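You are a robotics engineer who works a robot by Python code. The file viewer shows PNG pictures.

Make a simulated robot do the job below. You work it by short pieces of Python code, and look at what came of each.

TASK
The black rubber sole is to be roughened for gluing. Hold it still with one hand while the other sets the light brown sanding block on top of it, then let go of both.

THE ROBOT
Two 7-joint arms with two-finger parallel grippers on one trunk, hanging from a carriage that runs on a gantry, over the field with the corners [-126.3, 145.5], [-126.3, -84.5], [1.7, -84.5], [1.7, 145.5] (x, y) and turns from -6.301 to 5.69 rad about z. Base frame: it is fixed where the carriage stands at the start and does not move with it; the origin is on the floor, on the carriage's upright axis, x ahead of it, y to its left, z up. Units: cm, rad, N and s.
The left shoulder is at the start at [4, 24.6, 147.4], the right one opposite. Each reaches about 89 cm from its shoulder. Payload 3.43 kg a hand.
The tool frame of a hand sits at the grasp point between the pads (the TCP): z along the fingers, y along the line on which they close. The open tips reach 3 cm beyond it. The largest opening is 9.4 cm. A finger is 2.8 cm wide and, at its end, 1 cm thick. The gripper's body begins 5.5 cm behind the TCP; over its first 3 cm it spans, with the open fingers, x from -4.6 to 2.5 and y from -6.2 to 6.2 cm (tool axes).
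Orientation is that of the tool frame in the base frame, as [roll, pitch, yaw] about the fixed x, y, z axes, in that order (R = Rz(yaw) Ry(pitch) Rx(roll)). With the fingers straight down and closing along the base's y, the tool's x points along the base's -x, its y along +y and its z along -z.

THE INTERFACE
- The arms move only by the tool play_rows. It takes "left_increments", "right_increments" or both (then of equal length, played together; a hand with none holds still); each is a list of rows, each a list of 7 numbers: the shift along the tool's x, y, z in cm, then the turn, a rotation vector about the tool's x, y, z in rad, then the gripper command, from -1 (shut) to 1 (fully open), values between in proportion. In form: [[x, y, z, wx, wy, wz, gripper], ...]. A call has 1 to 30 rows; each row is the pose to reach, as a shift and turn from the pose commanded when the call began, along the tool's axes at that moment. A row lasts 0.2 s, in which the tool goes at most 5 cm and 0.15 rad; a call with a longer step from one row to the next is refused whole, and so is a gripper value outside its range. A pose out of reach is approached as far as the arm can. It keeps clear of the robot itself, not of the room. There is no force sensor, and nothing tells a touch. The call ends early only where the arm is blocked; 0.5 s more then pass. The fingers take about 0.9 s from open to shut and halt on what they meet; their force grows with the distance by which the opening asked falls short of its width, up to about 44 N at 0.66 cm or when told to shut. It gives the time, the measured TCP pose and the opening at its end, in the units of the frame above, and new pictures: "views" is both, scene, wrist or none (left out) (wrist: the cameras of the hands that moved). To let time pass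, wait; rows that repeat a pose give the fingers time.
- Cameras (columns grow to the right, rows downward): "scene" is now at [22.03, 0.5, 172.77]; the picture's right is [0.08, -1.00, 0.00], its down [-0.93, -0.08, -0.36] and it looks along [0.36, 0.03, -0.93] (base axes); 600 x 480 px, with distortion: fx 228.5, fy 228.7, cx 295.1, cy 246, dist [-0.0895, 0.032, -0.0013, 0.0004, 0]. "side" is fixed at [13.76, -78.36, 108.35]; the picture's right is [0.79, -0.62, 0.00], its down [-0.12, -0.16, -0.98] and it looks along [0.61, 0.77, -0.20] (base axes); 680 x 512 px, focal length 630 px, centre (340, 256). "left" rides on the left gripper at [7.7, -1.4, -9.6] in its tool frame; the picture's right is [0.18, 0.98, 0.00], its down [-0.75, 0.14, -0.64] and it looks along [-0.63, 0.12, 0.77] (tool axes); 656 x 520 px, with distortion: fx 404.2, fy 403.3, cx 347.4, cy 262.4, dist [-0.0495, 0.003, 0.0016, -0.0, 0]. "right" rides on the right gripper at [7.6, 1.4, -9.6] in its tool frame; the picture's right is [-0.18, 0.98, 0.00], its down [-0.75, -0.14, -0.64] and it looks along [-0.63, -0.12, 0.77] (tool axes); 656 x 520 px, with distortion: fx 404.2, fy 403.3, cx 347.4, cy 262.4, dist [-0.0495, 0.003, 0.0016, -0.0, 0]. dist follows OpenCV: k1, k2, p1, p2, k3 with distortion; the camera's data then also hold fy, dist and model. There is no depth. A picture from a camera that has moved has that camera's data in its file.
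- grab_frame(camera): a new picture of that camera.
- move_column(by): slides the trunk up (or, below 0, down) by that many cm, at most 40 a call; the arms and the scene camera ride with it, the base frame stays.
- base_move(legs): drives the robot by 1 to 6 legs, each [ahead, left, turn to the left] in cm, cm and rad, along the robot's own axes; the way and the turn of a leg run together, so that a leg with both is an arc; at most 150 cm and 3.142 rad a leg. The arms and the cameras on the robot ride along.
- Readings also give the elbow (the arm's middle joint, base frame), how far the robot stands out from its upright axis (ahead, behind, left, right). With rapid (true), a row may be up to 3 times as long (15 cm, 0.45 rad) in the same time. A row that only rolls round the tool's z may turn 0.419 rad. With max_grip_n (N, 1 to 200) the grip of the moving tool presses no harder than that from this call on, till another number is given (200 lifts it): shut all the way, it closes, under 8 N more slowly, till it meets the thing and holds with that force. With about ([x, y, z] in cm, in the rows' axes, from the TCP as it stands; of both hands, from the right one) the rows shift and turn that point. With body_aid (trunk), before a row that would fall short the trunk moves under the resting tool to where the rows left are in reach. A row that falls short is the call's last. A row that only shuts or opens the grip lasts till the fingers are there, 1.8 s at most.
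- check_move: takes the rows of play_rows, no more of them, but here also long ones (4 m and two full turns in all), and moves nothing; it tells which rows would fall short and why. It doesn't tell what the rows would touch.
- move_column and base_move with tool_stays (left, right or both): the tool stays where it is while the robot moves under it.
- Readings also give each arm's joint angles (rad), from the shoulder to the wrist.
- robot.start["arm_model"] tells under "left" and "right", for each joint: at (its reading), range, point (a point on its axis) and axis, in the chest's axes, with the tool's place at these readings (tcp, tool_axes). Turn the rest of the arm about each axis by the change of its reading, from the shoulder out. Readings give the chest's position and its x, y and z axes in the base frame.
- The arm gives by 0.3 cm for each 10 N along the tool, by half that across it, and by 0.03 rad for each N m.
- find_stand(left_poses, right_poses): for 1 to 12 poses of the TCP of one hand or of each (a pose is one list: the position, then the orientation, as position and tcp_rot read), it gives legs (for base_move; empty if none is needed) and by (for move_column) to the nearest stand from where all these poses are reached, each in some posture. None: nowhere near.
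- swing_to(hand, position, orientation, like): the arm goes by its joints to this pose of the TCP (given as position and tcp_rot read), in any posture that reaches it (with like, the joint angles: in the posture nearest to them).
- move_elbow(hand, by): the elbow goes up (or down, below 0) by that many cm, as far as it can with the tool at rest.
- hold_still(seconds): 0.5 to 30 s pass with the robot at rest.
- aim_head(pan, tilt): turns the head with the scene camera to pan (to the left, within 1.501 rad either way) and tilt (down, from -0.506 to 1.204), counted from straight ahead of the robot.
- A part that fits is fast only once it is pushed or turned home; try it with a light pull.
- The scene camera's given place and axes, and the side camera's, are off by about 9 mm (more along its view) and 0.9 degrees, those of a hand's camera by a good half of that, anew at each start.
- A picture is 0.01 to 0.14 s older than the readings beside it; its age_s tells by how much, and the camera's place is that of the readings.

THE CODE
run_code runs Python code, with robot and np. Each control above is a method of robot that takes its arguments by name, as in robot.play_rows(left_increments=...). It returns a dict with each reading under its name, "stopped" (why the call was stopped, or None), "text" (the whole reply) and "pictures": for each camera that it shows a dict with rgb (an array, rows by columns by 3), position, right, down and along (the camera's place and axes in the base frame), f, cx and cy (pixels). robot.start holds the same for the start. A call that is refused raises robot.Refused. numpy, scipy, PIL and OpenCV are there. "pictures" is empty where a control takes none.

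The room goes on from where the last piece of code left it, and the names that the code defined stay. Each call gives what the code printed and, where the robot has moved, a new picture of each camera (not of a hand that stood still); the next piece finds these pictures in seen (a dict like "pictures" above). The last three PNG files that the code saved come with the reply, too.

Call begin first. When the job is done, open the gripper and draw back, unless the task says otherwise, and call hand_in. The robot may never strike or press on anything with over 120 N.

Request:
begin()

```text
The code runs in /workdir/runs/start0.
t: 0.0
left_position: [48.04, 15.09, 101.55]
left_tcp_rot: [3.141, -0.001, 3.141]
left_width: 9.41
left_joint angles: [0.182, -0.031, -0.222, 1.632, 0.037, -1.817, 0.188]
left_elbow: [13.05, 22.82, 114.99]
right_position: [53.26, -31.57, 99.87]
right_tcp_rot: [3.141, -0.001, 3.141]
right_width: 9.38
right_joint angles: [0.314, 0.04, 0.147, 1.415, -0.044, -1.733, -0.108]
right_elbow: [17.45, -26.63, 116.0]
trunk travel left (down, up): [-70.7, 7.4]
robot x, y, heading: [0.05, -0.11, -0.003]
stands out: [57.8, 9.4, 30.5, 37.8]
chest position: [0.12, 0.05, 147.33]
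chest axes: [[1.0, 0.0, 0.0], [0.0, 1.0, 0.0], [0.0, 0.0, 1.0]]
head pan, tilt: [0.082, 1.201]
at 0 s; pictures: scene, right, left, side
```

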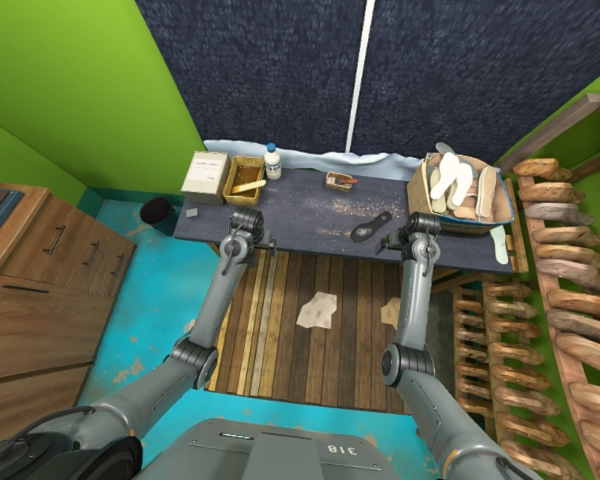

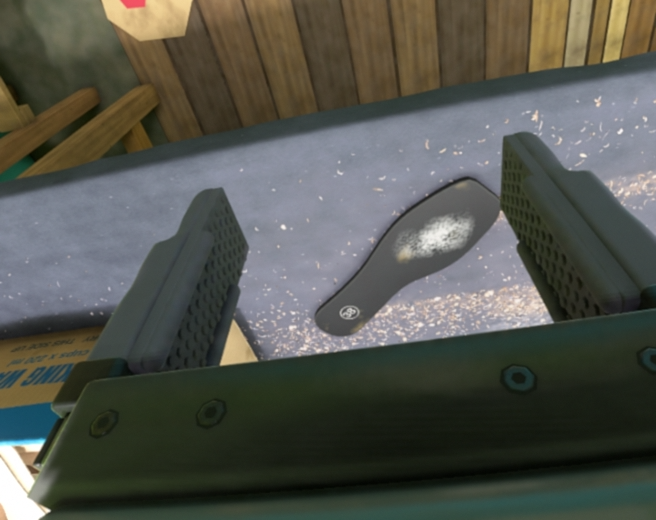

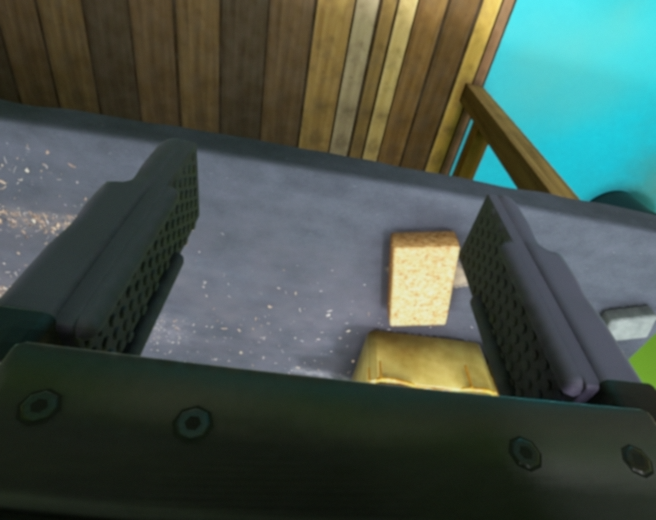

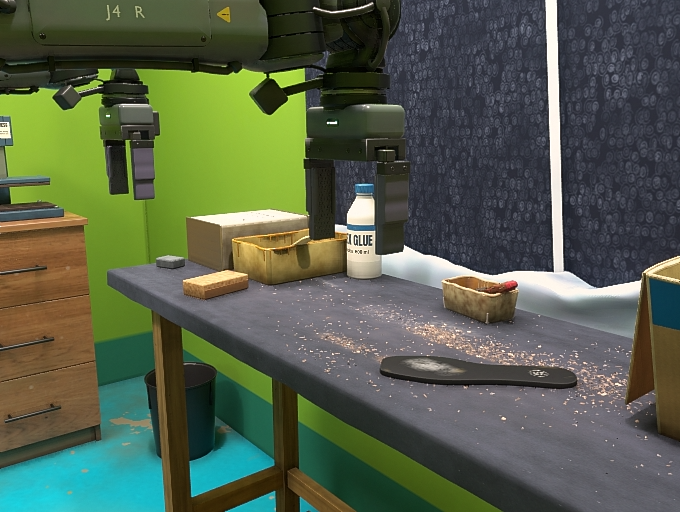

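```python
import cv2, json
from PIL import Image
s=robot.start
print(s.keys())
for k,p in s['pictures'].items():
    print(k,{a:(b if a!='rgb' else b.shape) for a,b in p.items()})
print(s['arm_model'])
print(s['text'])
def up(p,box,name,z=4):
    x0,y0,x1,y1=box
    im=Image.fromarray(p['rgb'][y0:y1,x0:x1]).resize(((x1-x0)*z,(y1-y0)*z),Image.BICUBIC); im.save(name)
up(s['pictures']['side'],(140,230,340,330),'a.png',5)
up(s['pictures']['side'],(360,320,600,420),'b.png',5)
up(s['pictures']['scene'],(160,130,530,290),'c.png',4)
```

```text
dict_keys(['stopped', 'text', 't', 'left_position', 'left_tcp_rot', 'left_width', 'left_joint angles', 'left_elbow', 'right_position', 'right_tcp_rot', 'right_width', 'right_joint angles', 'right_elbow', 'trunk travel left (down, up)', 'robot x, y, heading', 'stands out', 'chest position', 'chest axes', 'head pan, tilt', 'pictures', 'arm_model'])
scene {'position': array([ 22.03,   0.5 , 172.77]), 'right': array([ 0.0826, -0.9966,  0.    ]), 'down': array([-0.9289, -0.077 , -0.3624]), 'along': array([ 0.3611,  0.0299, -0.932 ]), 'f': 228.5, 'cx': 295.1, 'cy': 246.0, 'fy': 228.7, 'dist': array([-0.0895,  0.032 , -0.0013,  0.0004,  0.    ]), 'model': 'radial', 'age_s': 0.044, 'rgb': (480, 600, 3)}
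right {'position': array([ 45.53, -30.18, 109.61]), 'right': array([1.854e-01, 9.827e-01, 2.000e-04]), 'down': array([ 0.7537, -0.1423,  0.6417]), 'along': array([ 0.6306, -0.1188, -0.767 ]), 'f': 404.2, 'cx': 347.4, 'cy': 262.4, 'fy': 403.3, 'dist': array([-0.0495,  0.003 ,  0.0016, -0.    ,  0.    ]), 'model': 'radial', 'age_s': 0.031, 'rgb': (520, 656, 3)}
left {'position': array([ 40.5 ,  13.73, 110.9 ]), 'right': array([-0.1817,  0.9834,  0.    ]), 'down': array([0.7545, 0.1393, 0.6413]), 'along': array([ 0.6306,  0.1165, -0.7673]), 'f': 404.2, 'cx': 347.4, 'cy': 262.4, 'fy': 403.3, 'dist': array([-0.0495,  0.003 ,  0.0016, -0.    ,  0.    ]), 'model': 'radial', 'age_s': 0.041, 'rgb': (520, 656, 3)}
side {'position': array([ 13.76, -78.36, 108.35]), 'right': array([ 0.7857, -0.6186,  0.    ]), 'down': array([-0.1225, -0.1555, -0.9802]), 'along': array([ 0.6064,  0.7701, -0.1979]), 'f': 630.1, 'cx': 340.0, 'cy': 256.0, 'age_s': 0.032, 'rgb': (512, 680, 3)}
{'left': {'at': [0.18169, -0.03229, -0.22148, 1.63241, 0.03595, -1.81689, 0.18867], 'range': [[-1.15192, 2.96706], [-0.40143, 2.56563], [-2.56563, 2.56563], [0.03491, 2.51327], [-1.46608, 1.46608], [-2.00713, 2.00713], [-3.00197, 3.00197]], 'point': [[4.0, 17.32, 0.0], [4.0, 24.62, 0.0], [5.84, 24.29, -9.99], [13.12, 22.84, -32.73], [40.62, 16.55, -28.87], [48.07, 15.13, -26.97], [48.07, 15.13, -32.47]], 'axis': [[0.0, -1.0, 0.0], [0.9835, 0.0, 0.1807], [-0.1807, 0.0322, 0.983], [-0.2217, -0.9751, -0.0088], [-0.2393, 0.0457, 0.9699], [-0.1876, -0.9822, 0.0], [0.0, 0.0, 1.0]], 'slides': [False, False, False, False, False, False, False], 'tcp': [48.07, 15.13, -45.97], 'tool_axes': [[-1.0, 0.0, 0.0], [0.0, 1.0, 0.0], [0.0, 0.0, -1.0]]}, 'right': {'at': [0.31451, 0.04049, 0.14661, 1.41616, -0.04381, -1.73346, -0.10873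], 'range': [[-1.15192, 2.96706], [-0.40143, 2.56563], [-2.56563, 2.56563], [0.03491, 2.51327], [-1.46608, 1.46608], [-2.00713, 2.00713], [-3.00197, 3.00197]], 'point': [[4.0, -17.32, 0.0], [4.0, -24.62, 0.0], [7.14, -25.03, -9.66], [17.41, -26.45, -31.22], [45.52, -30.76, -29.73], [53.18, -31.6, -28.46], [53.18, -31.6, -33.96]], 'axis': [[0.0, -1.0, 0.0], [-0.951, 0.0, -0.3093], [0.3091, -0.0405, -0.9502], [-0.1513, -0.9885, -0.007], [0.1608, -0.0176, -0.9868], [-0.1084, -0.9941, 0.0001], [-0.0001, 0.0, -1.0]], 'slides': [False, False, False, False, False, False, False], 'tcp': [53.18, -31.6, -47.46], 'tool_axes': [[-1.0, 0.0, 0.0001], [0.0, 1.0, 0.0], [-0.0001, 0.0, -1.0]]}}
t: 0.0
left_position: [48.04, 15.09, 101.55]
left_tcp_rot: [3.141, -0.001, 3.141]
left_width: 9.41
left_joint angles: [0.182, -0.031, -0.222, 1.632, 0.037, -1.817, 0.188]
left_elbow: [13.05, 22.82, 114.99]
right_position: [53.26, -31.57, 99.87]
right_tcp_rot: [3.141, -0.001, 3.141]
right_width: 9.38
right_joint angles: [0.314, 0.04, 0.147, 1.415, -0.044, -1.733, -0.108]
right_elbow: [17.45, -26.63, 116.0]
trunk travel left (down, up): [-70.7, 7.4]
robot x, y, heading: [0.05, -0.11, -0.003]
stands out: [57.8, 9.4, 30.5, 37.8]
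chest position: [0.12, 0.05, 147.33]
chest axes: [[1.0, 0.0, 0.0], [0.0, 1.0, 0.0], [0.0, 0.0, 1.0]]
head pan, tilt: [0.082, 1.201]
at 0 s; pictures: a.png, b.png, c.png
```

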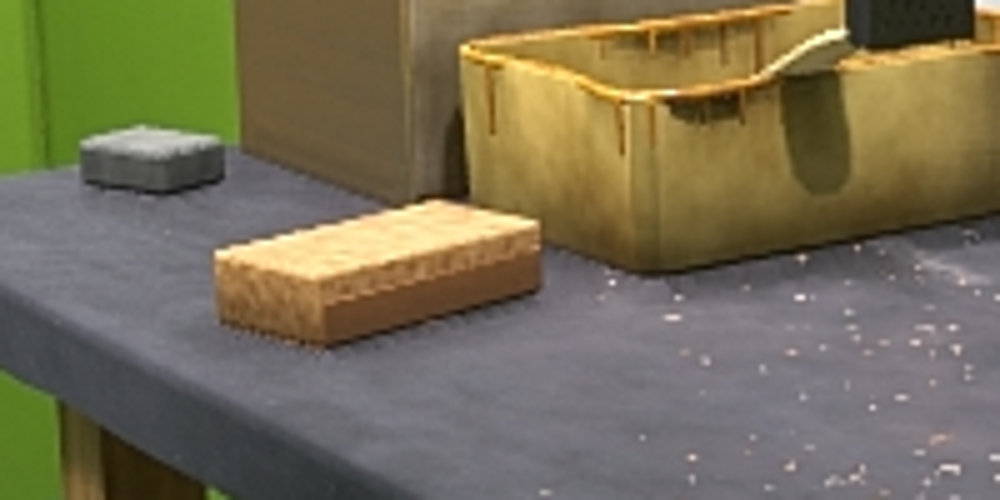

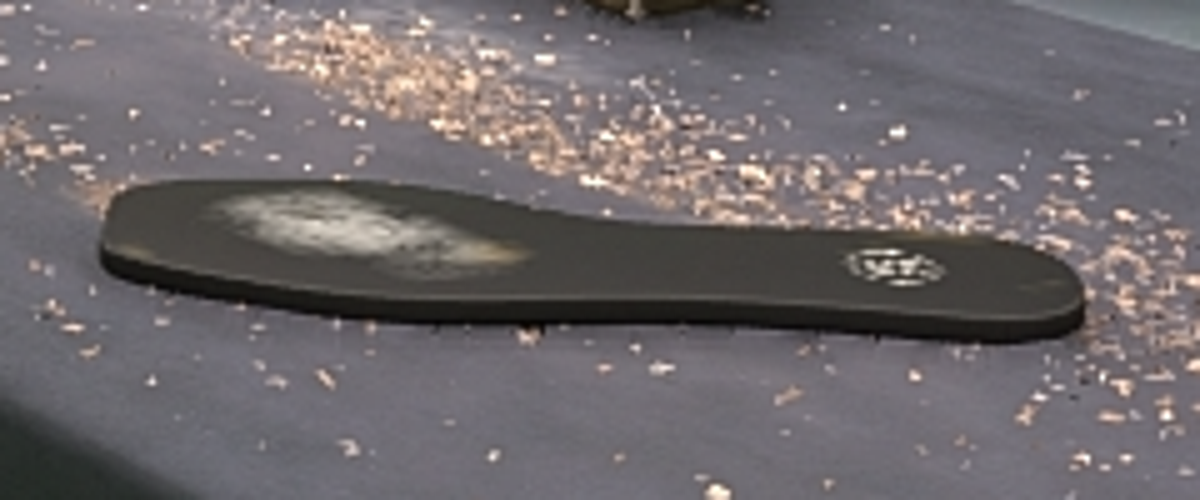

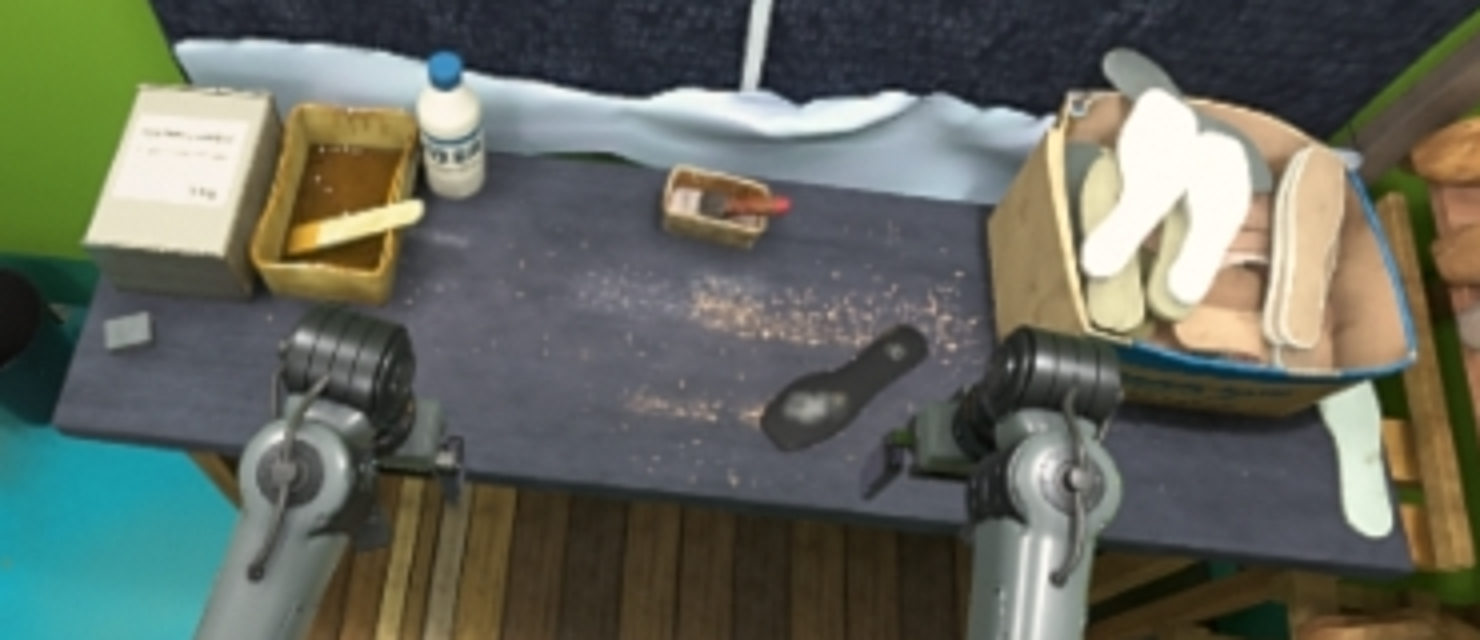

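```python
from scipy.spatial.transform import Rotation as Rot
def KD(p):
    K=np.array([[p['f'],0,p['cx']],[0,p.get('fy',p['f']),p['cy']],[0,0,1.]])
    return K,np.array(p.get('dist',np.zeros(5)),float)
def CR(p): return np.array([p['right'],p['down'],p['along']]).T
def ray(p,uv):
    K,D=KD(p)
    n=cv2.undistortPointsIter(np.array([[uv]],float),K,D,None,None,(3,50,1e-9))[0,0]
    d=CR(p)@np.array([n[0],n[1],1]); return np.array(p['position']),d/np.linalg.norm(d)
def onz(p,uv,z):
    o,d=ray(p,uv); return o+d*(z-o[2])/d[2]
def proj(p,X):
    K,D=KD(p); X=np.atleast_2d(np.array(X,float))
    c=(X-np.array(p['position']))@CR(p)
    return cv2.projectPoints(c,np.zeros(3),np.zeros(3),K,D)[0][:,0]
def tri(*obs):
    A=np.zeros((3,3));b=np.zeros(3);rs=[]
    for p,uv in obs:
        o,d=ray(p,uv);M=np.eye(3)-np.outer(d,d);A+=M;b+=M@o;rs.append((o,M))
    X=np.linalg.solve(A,b)
    return X.round(2),[round(float(np.linalg.norm(M@(X-o))),2) for o,M in rs]
P=s['pictures']
sd=lambda x,y:(140+x/5-.4,230+y/5-.4)
print('block')
print(tri((P['side'],sd(325,278)),(P['left'],(391,244))))
print(tri((P['side'],sd(215,252)),(P['left'],(460,244))))
print(tri((P['side'],sd(540,222)),(P['left'],(389,325))))
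print(tri((P['side'],sd(435,200)),(P['left'],(446,324))))
print('logo',tri((P['side'],(360+895/5-.4,320+267/5-.4)),(P['right'],(349,312)),(P['scene'],(160+898/4-.4,130+350/4-.4))))
print('logo',tri((P['side'],(360+895/5-.4,320+267/5-.4)),(P['right'],(349,312))))
print('patch',tri((P['side'],(360+330/5-.4,320+228/5-.4)),(P['right'],(437,236)),(P['scene'],(160+812/4-.4,130+405/4-.4))))
up(P['left'],(350,200,500,350),'a.png',6)
up(P['right'],(290,150,530,350),'b.png',5)
```

```text
block
(array([62.05, 21.81, 81.14]), [0.01, 0.01])
(array([60.82, 28.14, 81.1 ]), [0.06, 0.06])
(array([72.4, 24.3, 81.4]), [0.21, 0.21])
(array([71.22, 30.43, 81.33]), [0.21, 0.21])
logo (array([ 76.64, -36.55,  79.53]), [0.41, 0.73, 0.64])
logo (array([ 77.92, -36.13,  78.94]), [0.09, 0.09])
patch (array([ 68.32, -26.31,  79.46]), [0.13, 0.36, 0.28])
at 0 s; pictures: a.png, b.png
```

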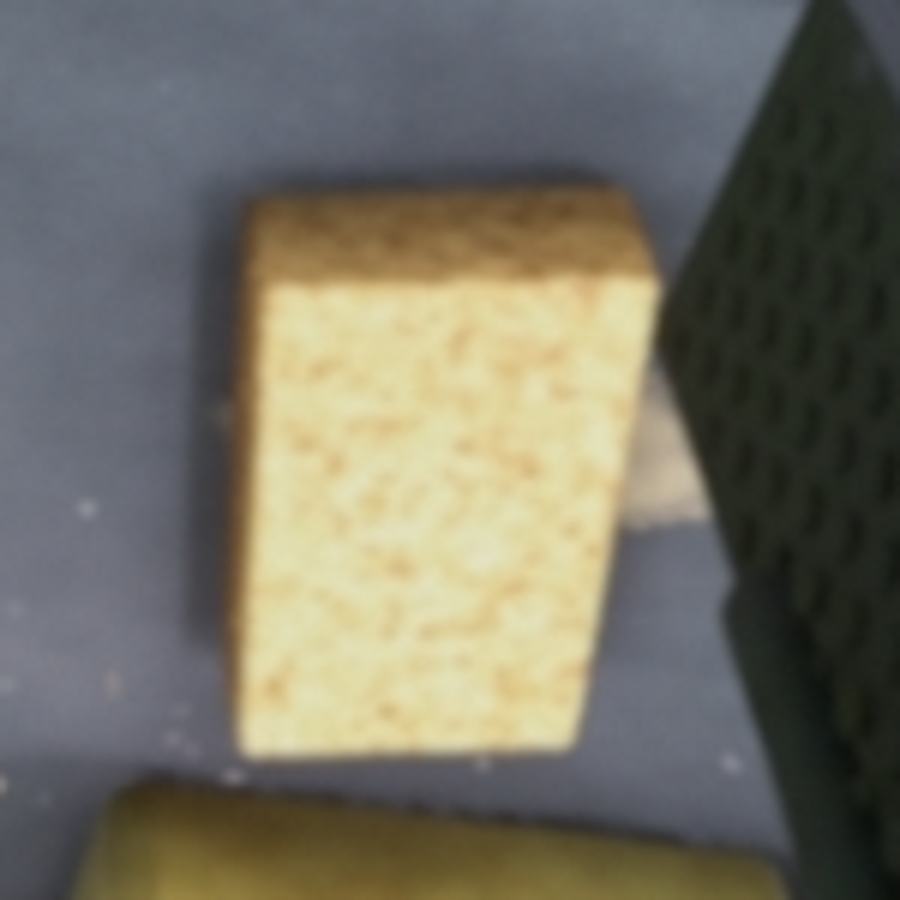

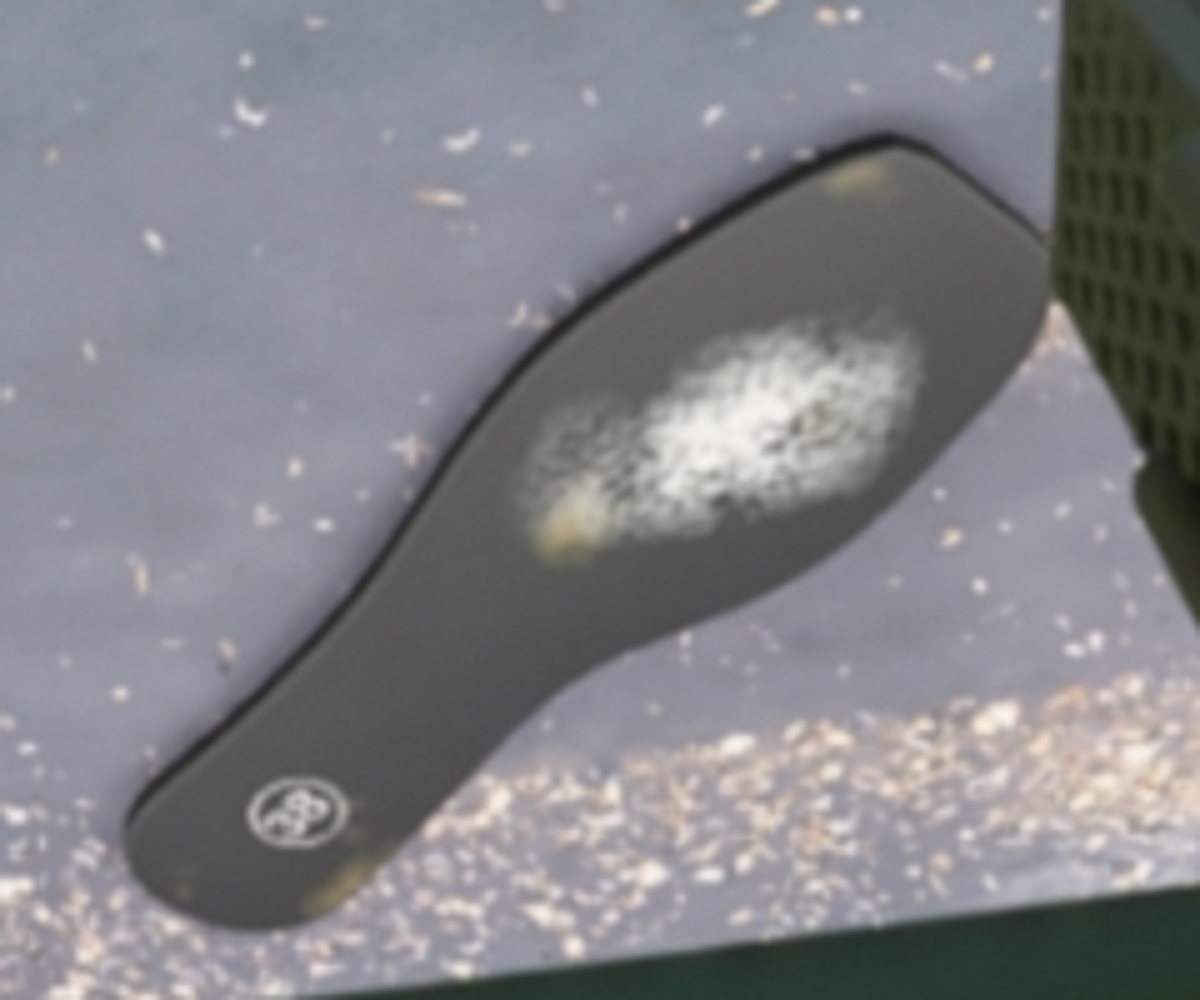

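```python
def topview(p,z,xr,yr,res=0.05,name=None,grid=5,marks=()):
    xs=np.arange(xr[1],xr[0],-res); ys=np.arange(yr[1],yr[0],-res)
    X,Y=np.meshgrid(xs,ys,indexing='ij')
    pts=np.stack([X.ravel(),Y.ravel(),np.full(X.size,z)],1)
    c=(pts-np.array(p['position']))@CR(p)
    K,D=KD(p)
    x=c[:,0]/c[:,2];y=c[:,1]/c[:,2];r2=x*x+y*y
    k=1+D[0]*r2+D[1]*r2*r2
    xd=x*k+2*D[2]*x*y+D[3]*(r2+2*x*x); yd=y*k+D[2]*(r2+2*y*y)+2*D[3]*x*y
    u=(K[0,0]*xd+K[0,2]);v=(K[1,1]*yd+K[1,2]); u[(c[:,2]<=0)|(r2>4)]=-10
    im=cv2.remap(np.ascontiguousarray(p['rgb']),u.reshape(X.shape).astype('f4'),v.reshape(X.shape).astype('f4'),cv2.INTER_CUBIC)
    if grid:
        for gx in np.arange(np.ceil(xr[0]/grid)*grid,xr[1],grid):
            r=int(round((xr[1]-gx)/res)); cv2.line(im,(0,r),(im.shape[1],r),(0,255,0),1); cv2.putText(im,'%g'%gx,(2,r-2),0,.5,(255,255,0),1)
        for gy in np.arange(np.ceil(yr[0]/grid)*grid,yr[1],grid):
            r=int(round((yr[1]-gy)/res)); cv2.line(im,(r,0),(r,im.shape[0]),(0,255,0),1); cv2.putText(im,'%g'%gy,(r+2,14),0,.5,(255,255,0),1)
    for m in marks:
        cv2.circle(im,(int((yr[1]-m[1])/res),int((xr[1]-m[0])/res)),4,(255,0,0),-1)
    if name: Image.fromarray(im).save(name)
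    return im
topview(P['right'],79.2,(52,90),(-55,-12),0.05,'a.png');
topview(P['scene'],78.4,(45,115),(-75,55),0.1,'b.png',grid=10);
up(P['side'],(560,230,680,460),'c.png',4)
print(tri((P['side'],(627,403)),(P['right'],(258,360))))
print(tri((P['side'],(659,433)),(P['right'],(235,310))))
for uv in [(627,403),(659,433)]: print(onz(P['side'],uv,78.4))
print(tri((P['side'],(643,272)),(P['scene'],(160+1085/4,130+335/4))))
```

```text
(array([ 80.61, -46.99,  79.71]), [1.76, 1.76])
(array([ 78.49, -50.44,  76.22]), [0.54, 0.54])
[ 79.45516145 -46.62080561  78.4       ]
[ 75.13283736 -52.20749029  78.4       ]
(array([ 70.87, -50.61,  94.94]), [0.58, 0.58])
at 0 s; pictures: a.png, b.png, c.png
```

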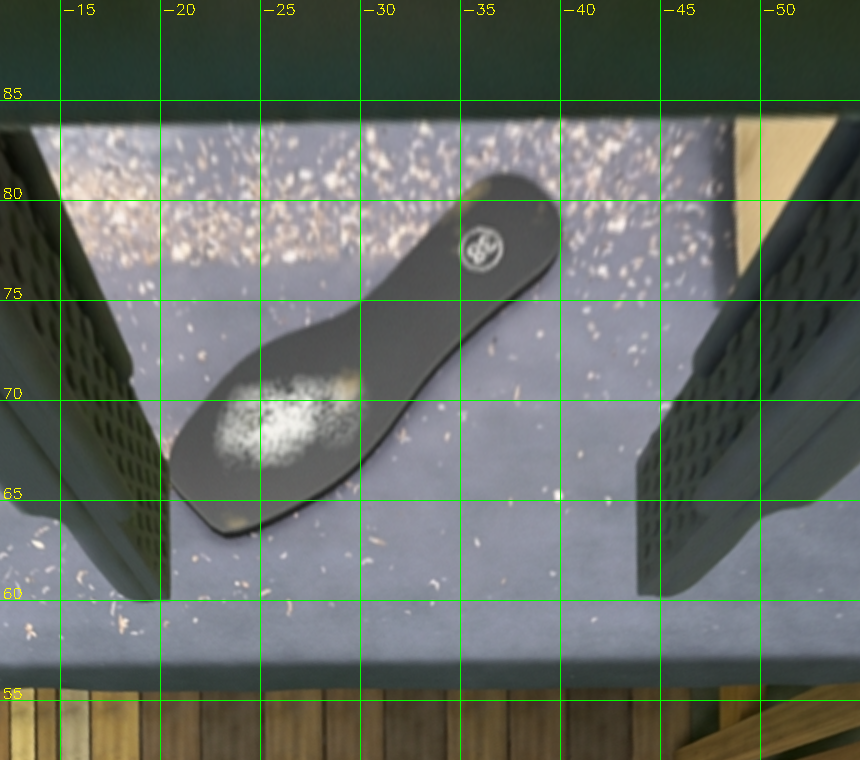

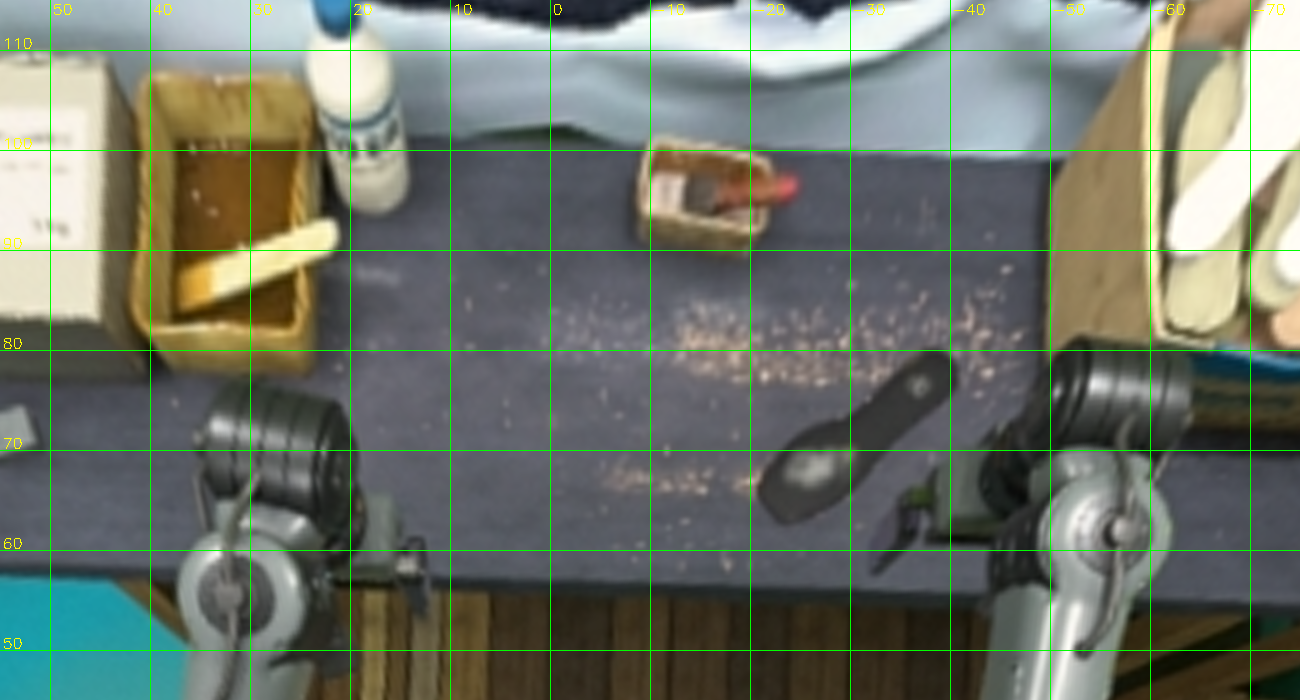

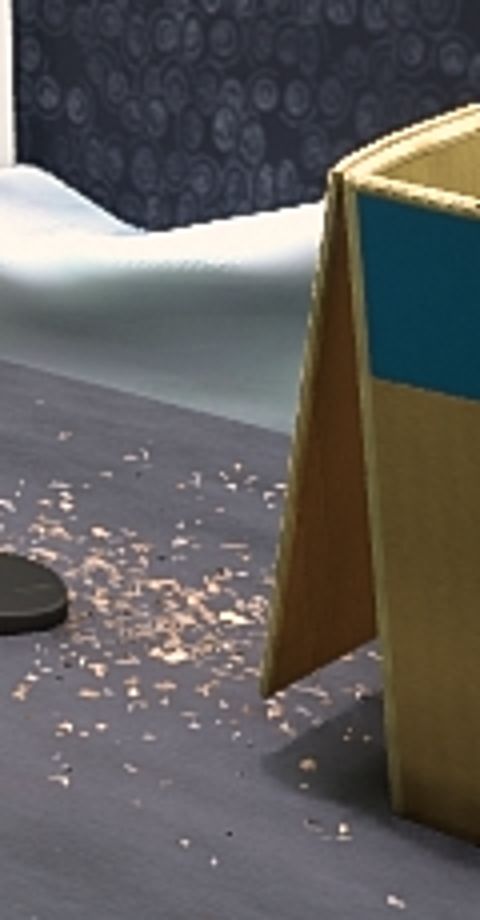

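```python
Z=np.array([0,0,1.])
def hdir(deg): return np.array([np.cos(np.radians(deg)),np.sin(np.radians(deg)),0])
def Rlean(head,lean):
    # fingers down, tipped by lean toward heading; camera on the side opposite to heading
    b=hdir(head);t=np.radians(lean)
    z=b*np.sin(t)-Z*np.cos(t); x=-b*np.cos(t)-Z*np.sin(t)
    return np.array([x,np.cross(z,x),z]).T
def rpy(R): return Rot.from_matrix(R).as_euler('xyz')
def pose6(p,R): return [float(v) for v in p]+[float(v) for v in rpy(R)]
st={'r':s}
def cur(h):
    r=st['r']; return np.array(r[h+'_position'],float),Rot.from_euler('xyz',r[h+'_tcp_rot']).as_matrix()
def show(r):
    st['r']=r
    print('t',r['t'],'stopped',r['stopped'])
    for h in('left','right'):
        if h+'_position' in r: print(' ',h,r[h+'_position'],r[h+'_tcp_rot'],'w',r[h+'_width'],'q',r[h+'_joint angles'],'elb',r[h+'_elbow'])
    print('  base',r.get('robot x, y, heading'),'chest',r.get('chest position'))
    return r
G={'left':1.0,'right':1.0}
def rows_to(h,p,R=None,step=2.5,rstep=0.1,g=None):
    p0,R0=cur(h)
    if R is None:R=R0
    d=R0.T@(np.array(p,float)-p0); w=Rot.from_matrix(R0.T@R).as_rotvec()
    n=int(max(1,np.ceil(np.linalg.norm(d)/step),np.ceil(np.linalg.norm(w)/rstep)))
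    g=G[h] if g is None else g
    return [[*map(float,d*i/n),*map(float,w*i/n),float(g)] for i in range(1,n+1)]
def go(h,p,R=None,step=2.5,rstep=0.1,g=None,**kw):
    rows=rows_to(h,p,R,step,rstep,g)
    if g is not None:G[h]=g
    r=robot.play_rows(**{h+'_increments':rows},**kw); 
    show(r)
    if 'short' in r['text'] or r['stopped']: print(r['text'])
    return r
def chk(h,p,R=None):
    print(robot.check_move(**{h+'_increments':rows_to(h,p,R,4,0.14)})['text'])
RR=Rlean(132.4,0); RL=Rlean(-47.6,25)
print(robot.find_stand(left_poses=[pose6([68.6,-26,83],RL),pose6([68.6,-26,92],RL)],right_poses=[pose6([77.6,-36.1,81.5],RR),pose6([77.6,-36.1,92],RR)])['text'])
print(robot.find_stand(left_poses=[pose6([65.8,26,82.3],Rlean(13,25)),pose6([62,25,95],Rlean(13,25))])['text'])
```

```text
legs: None
by: None
legs: []
by: -30.0
at 0 s; pictures: scene, side
```

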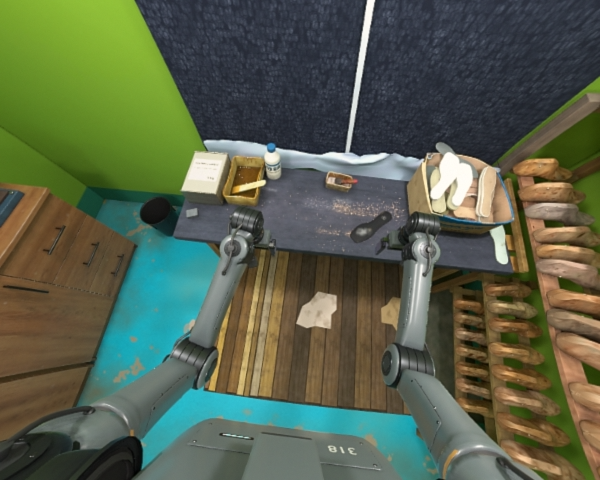

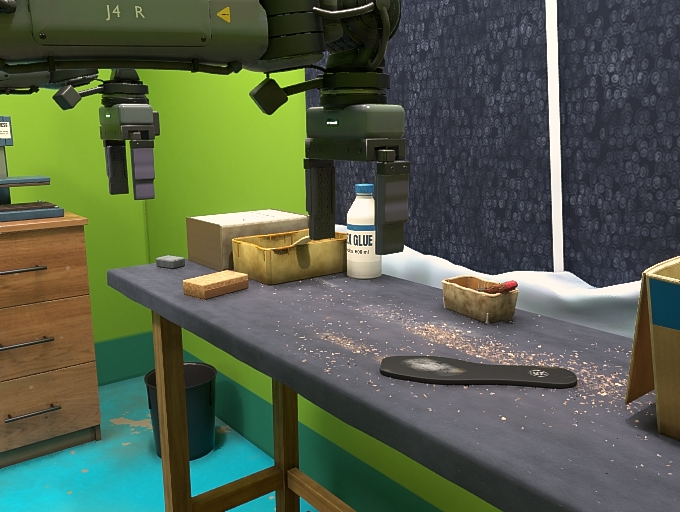

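```python
from scipy.optimize import least_squares
AM=s['arm_model']
def rotm(a,t):
    K=np.array([[0,-a[2],a[1]],[a[2],0,-a[0]],[-a[1],a[0],0]]); return np.eye(3)+np.sin(t)*K+(1-np.cos(t))*K@K
def fk(h,q):
    m=AM[h];R=np.eye(3);t=np.zeros(3);pts=[]
    for i in range(7):
        p=np.array(m['point'][i]);a=np.array(m['axis'][i]);a=a/np.linalg.norm(a)
        pts.append(R@p+t)
        Ri=rotm(a,q[i]-m['at'][i]); t=t+R@(p-Ri@p); R=R@Ri
    return R@np.array(m['tcp'])+t, R@np.array(m['tool_axes']).T, np.array(pts)
def ik(h,p,R,base,q0=None):
    bx,by,hd,cz=base; B=rotm(Z,hd); o=np.array([bx,by,cz])
    pl=B.T@(np.array(p)-o); Rl=B.T@R
    rg=np.array(AM[h]['range']); q0=np.array(AM[h]['at'] if q0 is None else q0)
    def f(q):
        a,b,_=fk(h,q); return np.r_[a-pl,20*Rot.from_matrix(Rl.T@b).as_rotvec(),0.05*(q-q0)[:6]]
    r=least_squares(f,np.clip(q0,rg[:,0]+.06,rg[:,1]-.06),bounds=(rg[:,0]+.05,rg[:,1]-.05),max_nfev=60)
    return round(float(np.linalg.norm(r.fun[:6])),2),r.x.round(2),(fk(h,r.x)[2]@B.T+o).round(1)
for base in [(1.5,-30,0.26,115),(1.5,-35,0.3,112),(1.5,-40,0.3,112),(1.5,-30,0.2,110),(1.5,-30,0.3,120)]:
    print(base)
    e,q,pt=ik('left',[68.6,-26,83],RL,base);print(' L',e,q,pt[3],pt[5])
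    e,q,pt=ik('right',[77.6,-36.1,81.5],RR,base,[0.8,0,0,1,0,-1.7,-2.2]);print(' R',e,q,pt[3],pt[5])
    e,q,pt=ik('right',[77.6,-36.1,81.5],RR,base,[0.8,0,0,1,0,-1.7,2.2]);print(' R',e,q,pt[3],pt[5])
print(robot.find_stand(right_poses=[pose6([77.6,-36.1,81.5],RR)])['text'])
print(robot.find_stand(left_poses=[pose6([68.6,-26,83],RL)])['text'])
```

```text
(1.5, -30, 0.26, 115)
 L 0.0 [ 1.07 -0.35 -0.23  0.49 -0.77 -1.13  0.11] [ 30.4  -9.6 102.6] [ 63.2 -20.1 100.2]
 R 0.0 [ 1.12  0.01  0.01  0.47  0.   -1.59 -2.06] [ 42.5 -45.  102.9] [ 77.6 -36.1 100.5]
 R 2.99 [ 1.35 -0.12  0.6   0.15  1.22 -0.94  2.95] [ 43.6 -42.  110.2] [ 73.8 -37.5 100.6]
(1.5, -35, 0.3, 112)
 L 0.0 [ 1.07 -0.35 -0.08  0.57 -0.79 -1.27  0.  ] [ 29.5 -13.   99.4] [ 63.2 -20.1 100.2]
 R 0.0 [ 1.14 -0.01 -0.01  0.5  -0.   -1.65 -1.99] [ 43.1 -47.4 100.8] [ 77.6 -36.1 100.5]
 R 3.25 [ 1.41 -0.14  0.64  0.15  1.29 -0.91  2.95] [ 44.  -44.5 109. ] [ 73.6 -37.8 100.5]
(1.5, -40, 0.3, 112)
 L 0.0 [ 0.98 -0.35  0.08  0.73 -0.63 -1.43 -0.28] [ 28.3 -17.9  96.7] [ 63.2 -20.1 100.2]
 R 0.55 [ 1.31 -0.08 -0.02  0.18 -0.   -1.47 -1.93] [ 43.7 -49.8 106.5] [ 76.9 -36.4 100.6]
 R 4.49 [ 1.43 -0.21  0.85  0.15  1.29 -0.7   2.95] [ 43.3 -48.  109.4] [ 72.1 -38.7 100.4]
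(1.5, -30, 0.2, 110)
 L 0.0 [ 1.   -0.35 -0.04  0.75 -0.85 -1.39  0.13] [ 30.7 -11.   95.4] [ 63.2 -20.1 100.2]
 R 0.0 [ 1.27 -0.05 -0.01  0.32 -0.   -1.59 -2.06] [ 42.6 -45.1 103. ] [ 77.6 -36.1 100.5]
 R 3.6 [ 1.41 -0.18  0.48  0.15  1.25 -1.05  2.95] [ 42.4 -42.2 107.5] [ 73.1 -37.8 100.5]
(1.5, -30, 0.3, 120)
 L 1.28 [ 1.08 -0.35 -0.44  0.36 -0.75 -0.87  0.16] [ 29.6  -9.  107.8] [ 61.6 -19.6 100.1]
 R 0.0 [ 1.07  0.05  0.03  0.42  0.   -1.49 -2.07] [ 42.9 -44.8 106.6] [ 77.6 -36.1 100.5]
 R 2.93 [ 1.29 -0.07  0.72  0.16  1.16 -0.82  2.95] [ 44.3 -42.1 112.8] [ 73.9 -37.4 100.8]
legs: [[1.36, -7.5, 0.0], [0.0, 0.0, 1.047]]
by: -40.0
legs: [[1.36, -7.5, 0.0], [0.0, 0.0, -0.524]]
by: -40.0
at 0 s; pictures: scene, side
```

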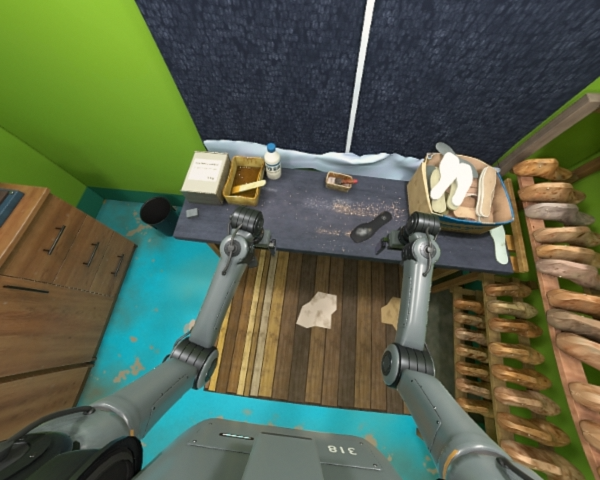

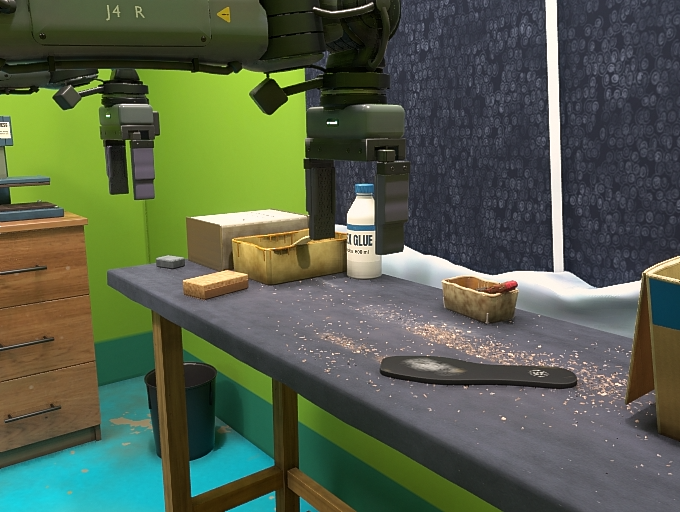

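```python
a=hdir(-47.6)
for lr in (8,14):
  for ll in (28,):
    RR=Rlean(132.4,-lr); RL=Rlean(-47.6,ll)
    pr=np.array([77.3,-35.6,78.6])-3*RR[:,2]; pl=np.array([69.0,-26.4,81.2])-2*RL[:,2]
    print('lean',lr,ll,robot.find_stand(left_poses=[pose6(pl,RL)],right_poses=[pose6(pr,RR)])['text'])
    for base in [(1.5,by,hd,cz) for by in(-25,-32,-39) for hd in (0.1,0.18,0.26) for cz in (112,)]:
        e,q,pt=ik('left',pl,RL,base,[0.8,0,0,1,0,-1.4,0])
        e2,q2,pt2=ik('right',pr,RR,base,[0.8,0,0,1,0,-1.7,-2.2])
        print(base,'L',e,q,round(np.linalg.norm(pt[1]-pt[5]),1),'R',e2,q2,round(np.linalg.norm(pt2[1]-pt2[5]),1))
```

```text
lean 8 28 legs: [[1.36, -30.0, 0.0], [0.0, 0.0, 0.262]]
by: -50.0
(1.5, -25, 0.1, 112) L 0.0 [ 0.83 -0.35 -0.04  0.97 -0.67 -1.42 -0.  ] 63.6 R 0.0 [ 1.24 -0.1  -0.17  0.33 -0.   -1.5  -2.06] 70.1
(1.5, -25, 0.18, 112) L 0.0 [ 0.96 -0.35 -0.16  0.75 -0.81 -1.26  0.19] 65.4 R 0.0 [ 1.05  0.   -0.14  0.67 -0.01 -1.66 -2.05] 68.1
(1.5, -25, 0.26, 112) L 0.46 [ 1.23 -0.35 -0.59  0.4  -1.   -0.78  0.56] 66.7 R 0.0 [ 0.95  0.08 -0.09  0.86 -0.02 -1.74 -2.05] 66.2
(1.5, -32, 0.1, 112) L 0.0 [ 0.76 -0.35  0.12  1.12 -0.55 -1.54 -0.28] 61.8 R 1.25 [ 1.31 -0.21 -0.19  0.18 -0.   -1.4  -1.96] 70.3
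(1.5, -32, 0.18, 112) L 0.0 [ 0.85 -0.35  0.05  0.95 -0.71 -1.44 -0.1 ] 63.8 R 0.0 [ 1.22 -0.11 -0.18  0.35 -0.   -1.52 -1.96] 70.0
(1.5, -32, 0.26, 112) L 0.0 [ 0.97 -0.35 -0.07  0.73 -0.81 -1.3   0.05] 65.7 R 0.0 [ 1.05 -0.01 -0.15  0.68 -0.02 -1.68 -1.94] 68.0
(1.5, -39, 0.1, 112) L 0.0 [ 0.73 -0.35  0.17  1.23  0.02 -1.62 -0.91] 60.9 R 3.11 [ 1.3  -0.29 -0.22  0.18 -0.   -1.35 -1.87] 70.3
(1.5, -39, 0.18, 112) L 0.0 [ 0.8  -0.35  0.2   1.07 -0.51 -1.56 -0.45] 62.8 R 1.66 [ 1.31 -0.22 -0.2   0.18 -0.   -1.39 -1.87] 70.3
(1.5, -39, 0.26, 112) L 0.0 [ 0.89 -0.35  0.13  0.88 -0.66 -1.46 -0.28] 64.8 R 0.22 [ 1.31 -0.14 -0.18  0.18 -0.   -1.44 -1.86] 70.3
lean 14 28 legs: [[1.36, -30.0, 0.0], [0.0, 0.0, 0.262]]
by: -50.0
(1.5, -25, 0.1, 112) L 0.0 [ 0.83 -0.35 -0.04  0.97 -0.67 -1.42 -0.  ] 63.6 R 0.0 [ 1.12 -0.08 -0.29  0.54 -0.01 -1.55 -1.99] 69.1
(1.5, -25, 0.18, 112) L 0.0 [ 0.96 -0.35 -0.16  0.75 -0.81 -1.26  0.19] 65.4 R 0.0 [ 1.    0.02 -0.25  0.78 -0.03 -1.66 -1.98] 67.2
(1.5, -25, 0.26, 112) L 0.46 [ 1.23 -0.35 -0.59  0.4  -1.   -0.78  0.56] 66.7 R 0.0 [ 0.91  0.11 -0.19  0.94 -0.04 -1.73 -1.97] 65.2
(1.5, -32, 0.1, 112) L 0.0 [ 0.76 -0.35  0.12  1.12 -0.55 -1.54 -0.28] 61.8 R 0.67 [ 1.3  -0.23 -0.3   0.18 -0.   -1.38 -1.9 ] 70.4
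(1.5, -32, 0.18, 112) L 0.0 [ 0.85 -0.35  0.05  0.95 -0.71 -1.44 -0.1 ] 63.8 R 0.0 [ 1.13 -0.1  -0.3   0.52 -0.01 -1.56 -1.89] 69.3
(1.5, -32, 0.26, 112) L 0.0 [ 0.97 -0.35 -0.07  0.73 -0.81 -1.3   0.05] 65.7 R 0.0 [ 1.01  0.01 -0.26  0.77 -0.03 -1.68 -1.87] 67.3
(1.5, -39, 0.1, 112) L 0.0 [ 0.73 -0.35  0.17  1.23  0.02 -1.62 -0.91] 60.9 R 2.66 [ 1.3  -0.31 -0.33  0.18 -0.   -1.33 -1.82] 70.3
(1.5, -39, 0.18, 112) L 0.0 [ 0.8  -0.35  0.2   1.07 -0.51 -1.56 -0.45] 62.8 R 1.22 [ 1.3  -0.24 -0.31  0.18 -0.   -1.38 -1.81] 70.3
(1.5, -39, 0.26, 112) L 0.0 [ 0.89 -0.35  0.13  0.88 -0.66 -1.46 -0.28] 64.8 R 0.0 [ 1.21 -0.14 -0.3   0.36  0.   -1.51 -1.81] 70.0
at 0 s; pictures: scene, side
```

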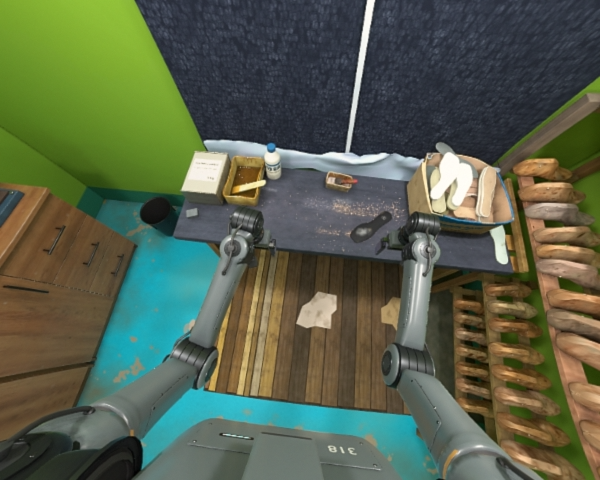

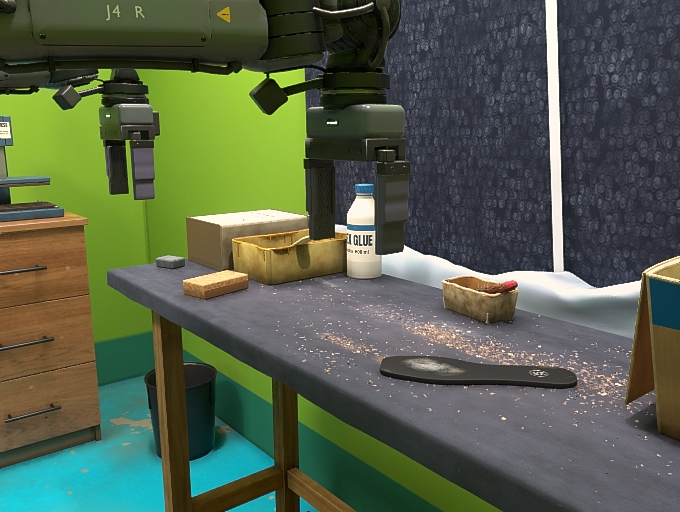

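```python
r=show(robot.move_column(by=-12,tool_stays='both'))
RP=Rlean(13,28)
r=go('left',[58,24.2,94],RP,views='both'); L1=r['pictures']['left']
r=go('right',[62,-30,94],Rlean(-20,10),views='both'); R1=r['pictures']['right']
```

```text
t 0.5 stopped None
  left [48.03, 15.1, 101.55] [3.141, -0.001, 3.141] w 9.41 q [0.182, -0.031, -0.222, 1.632, 0.035, -1.817, 0.188] elb [13.05, 22.82, 114.99]
  right [53.26, -31.57, 99.87] [3.141, -0.001, 3.141] w 9.38 q [0.314, 0.04, 0.147, 1.415, -0.044, -1.733, -0.108] elb [17.45, -26.63, 116.0]
  base [0.05, -0.11, -0.003] chest [0.12, 0.05, 147.33]
t 2.3 stopped None
  left [57.86, 24.2, 93.89] [-3.139, 0.487, -2.913] w 9.41 q [0.199, 0.098, -0.208, 1.358, 0.14, -1.086, 0.304] elb [13.66, 27.31, 115.34]
  right [53.26, -31.58, 99.87] [3.141, -0.001, 3.141] w 9.38 q [0.314, 0.04, 0.147, 1.415, -0.044, -1.733, -0.108] elb [17.34, -26.27, 116.34]
  base [0.05, -0.11, -0.003] chest [0.12, 0.05, 147.33]
t 3.7 stopped None
  left [57.84, 24.19, 93.89] [-3.139, 0.485, -2.915] w 9.41 q [0.199, 0.098, -0.208, 1.358, 0.14, -1.087, 0.304] elb [13.66, 27.31, 115.34]
  right [62.01, -30.01, 94.2] [3.141, 0.174, 2.796] w 9.38 q [0.513, 0.035, 0.037, 0.962, 0.145, -1.306, 0.154] elb [23.3, -25.91, 119.3]
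  base [0.05, -0.11, -0.003] chest [0.12, 0.05, 147.33]
at 4 s; pictures: scene, right, left, side
```

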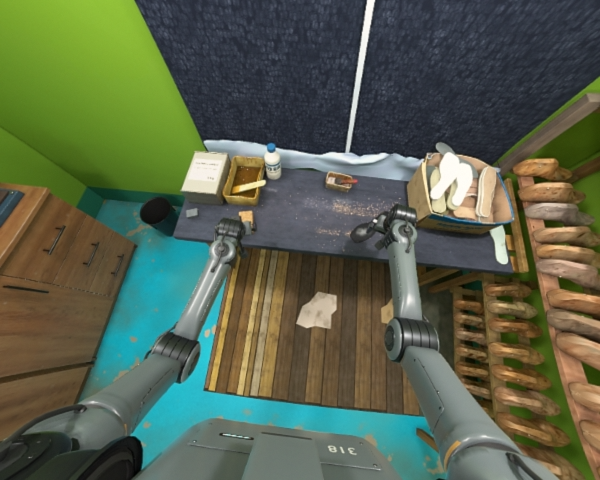

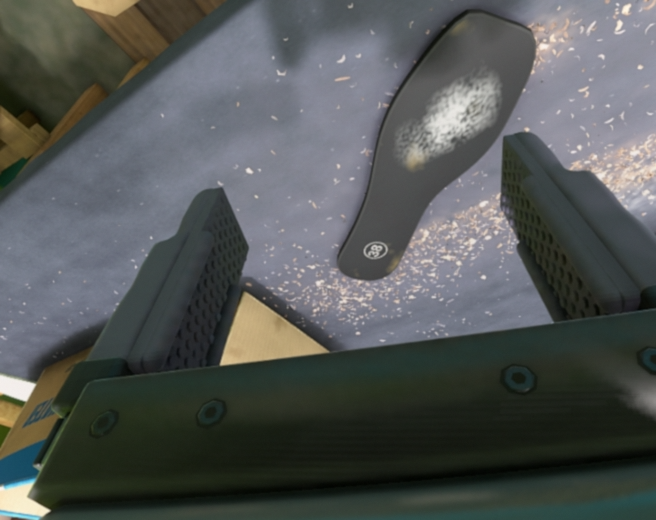

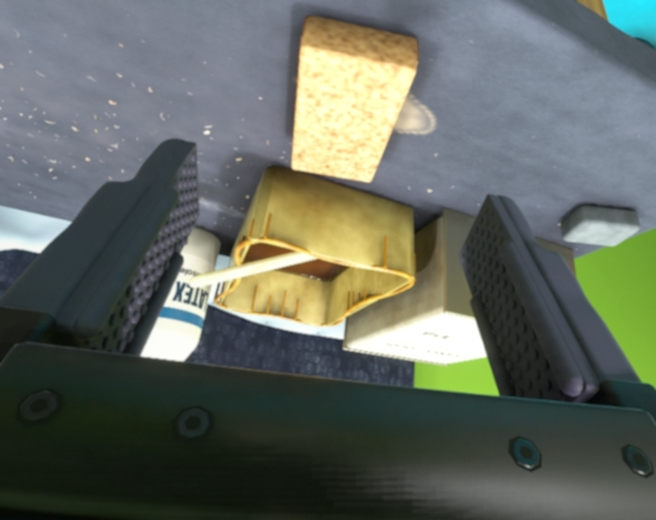

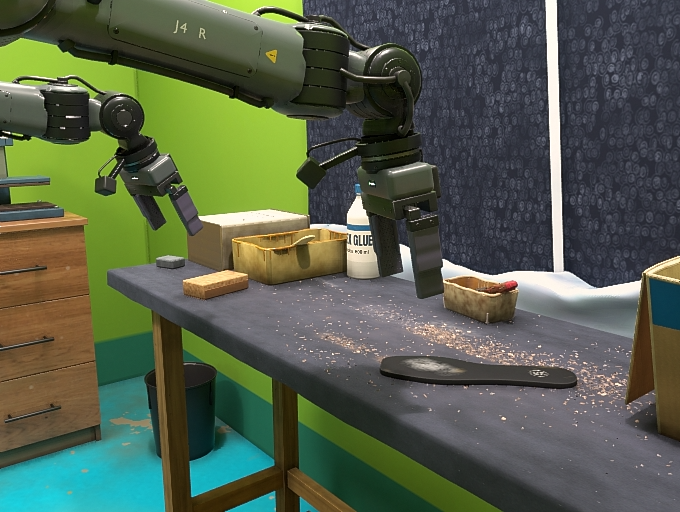

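```python
up(L1,(270,0,450,200),'a.png',5)
up(R1,(320,0,560,300),'b.png',4)
r=show(robot.move_column(by=-15,tool_stays='both')); print(r['text'])
```

```text
t 6.5 stopped None
  left [57.9, 24.18, 93.94] [-3.139, 0.487, -2.913] w 9.41 q [0.246, 0.145, -0.197, 1.724, 0.098, -1.492, 0.328] elb [15.36, 29.11, 100.5]
  right [62.05, -30.01, 94.23] [3.141, 0.174, 2.796] w 9.38 q [0.525, 0.084, -0.024, 1.358, 0.192, -1.719, 0.145] elb [23.44, -27.53, 104.91]
  base [0.05, -0.11, -0.003] chest [0.02, -0.02, 132.48]
t: 6.5
left_position: [57.9, 24.18, 93.94]
left_tcp_rot: [-3.139, 0.487, -2.913]
left_width: 9.41
left_joint angles: [0.246, 0.145, -0.197, 1.724, 0.098, -1.492, 0.328]
left_elbow: [15.36, 29.11, 100.5]
right_position: [62.05, -30.01, 94.23]
right_tcp_rot: [3.141, 0.174, 2.796]
right_width: 9.38
right_joint angles: [0.525, 0.084, -0.024, 1.358, 0.192, -1.719, 0.145]
right_elbow: [23.44, -27.53, 104.91]
trunk travel left (down, up): [-55.7, 22.4]
robot x, y, heading: [0.05, -0.11, -0.003]
stands out: [65.8, 9.4, 35.1, 36.4]
chest position: [0.02, -0.02, 132.48]
chest axes: [[1.0, 0.0, 0.0001], [0.0, 1.0, 0.0], [-0.0001, 0.0, 1.0]]
head pan, tilt: [0.082, 1.201]
at 7 s; pictures: scene, side, a.png, b.png
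```

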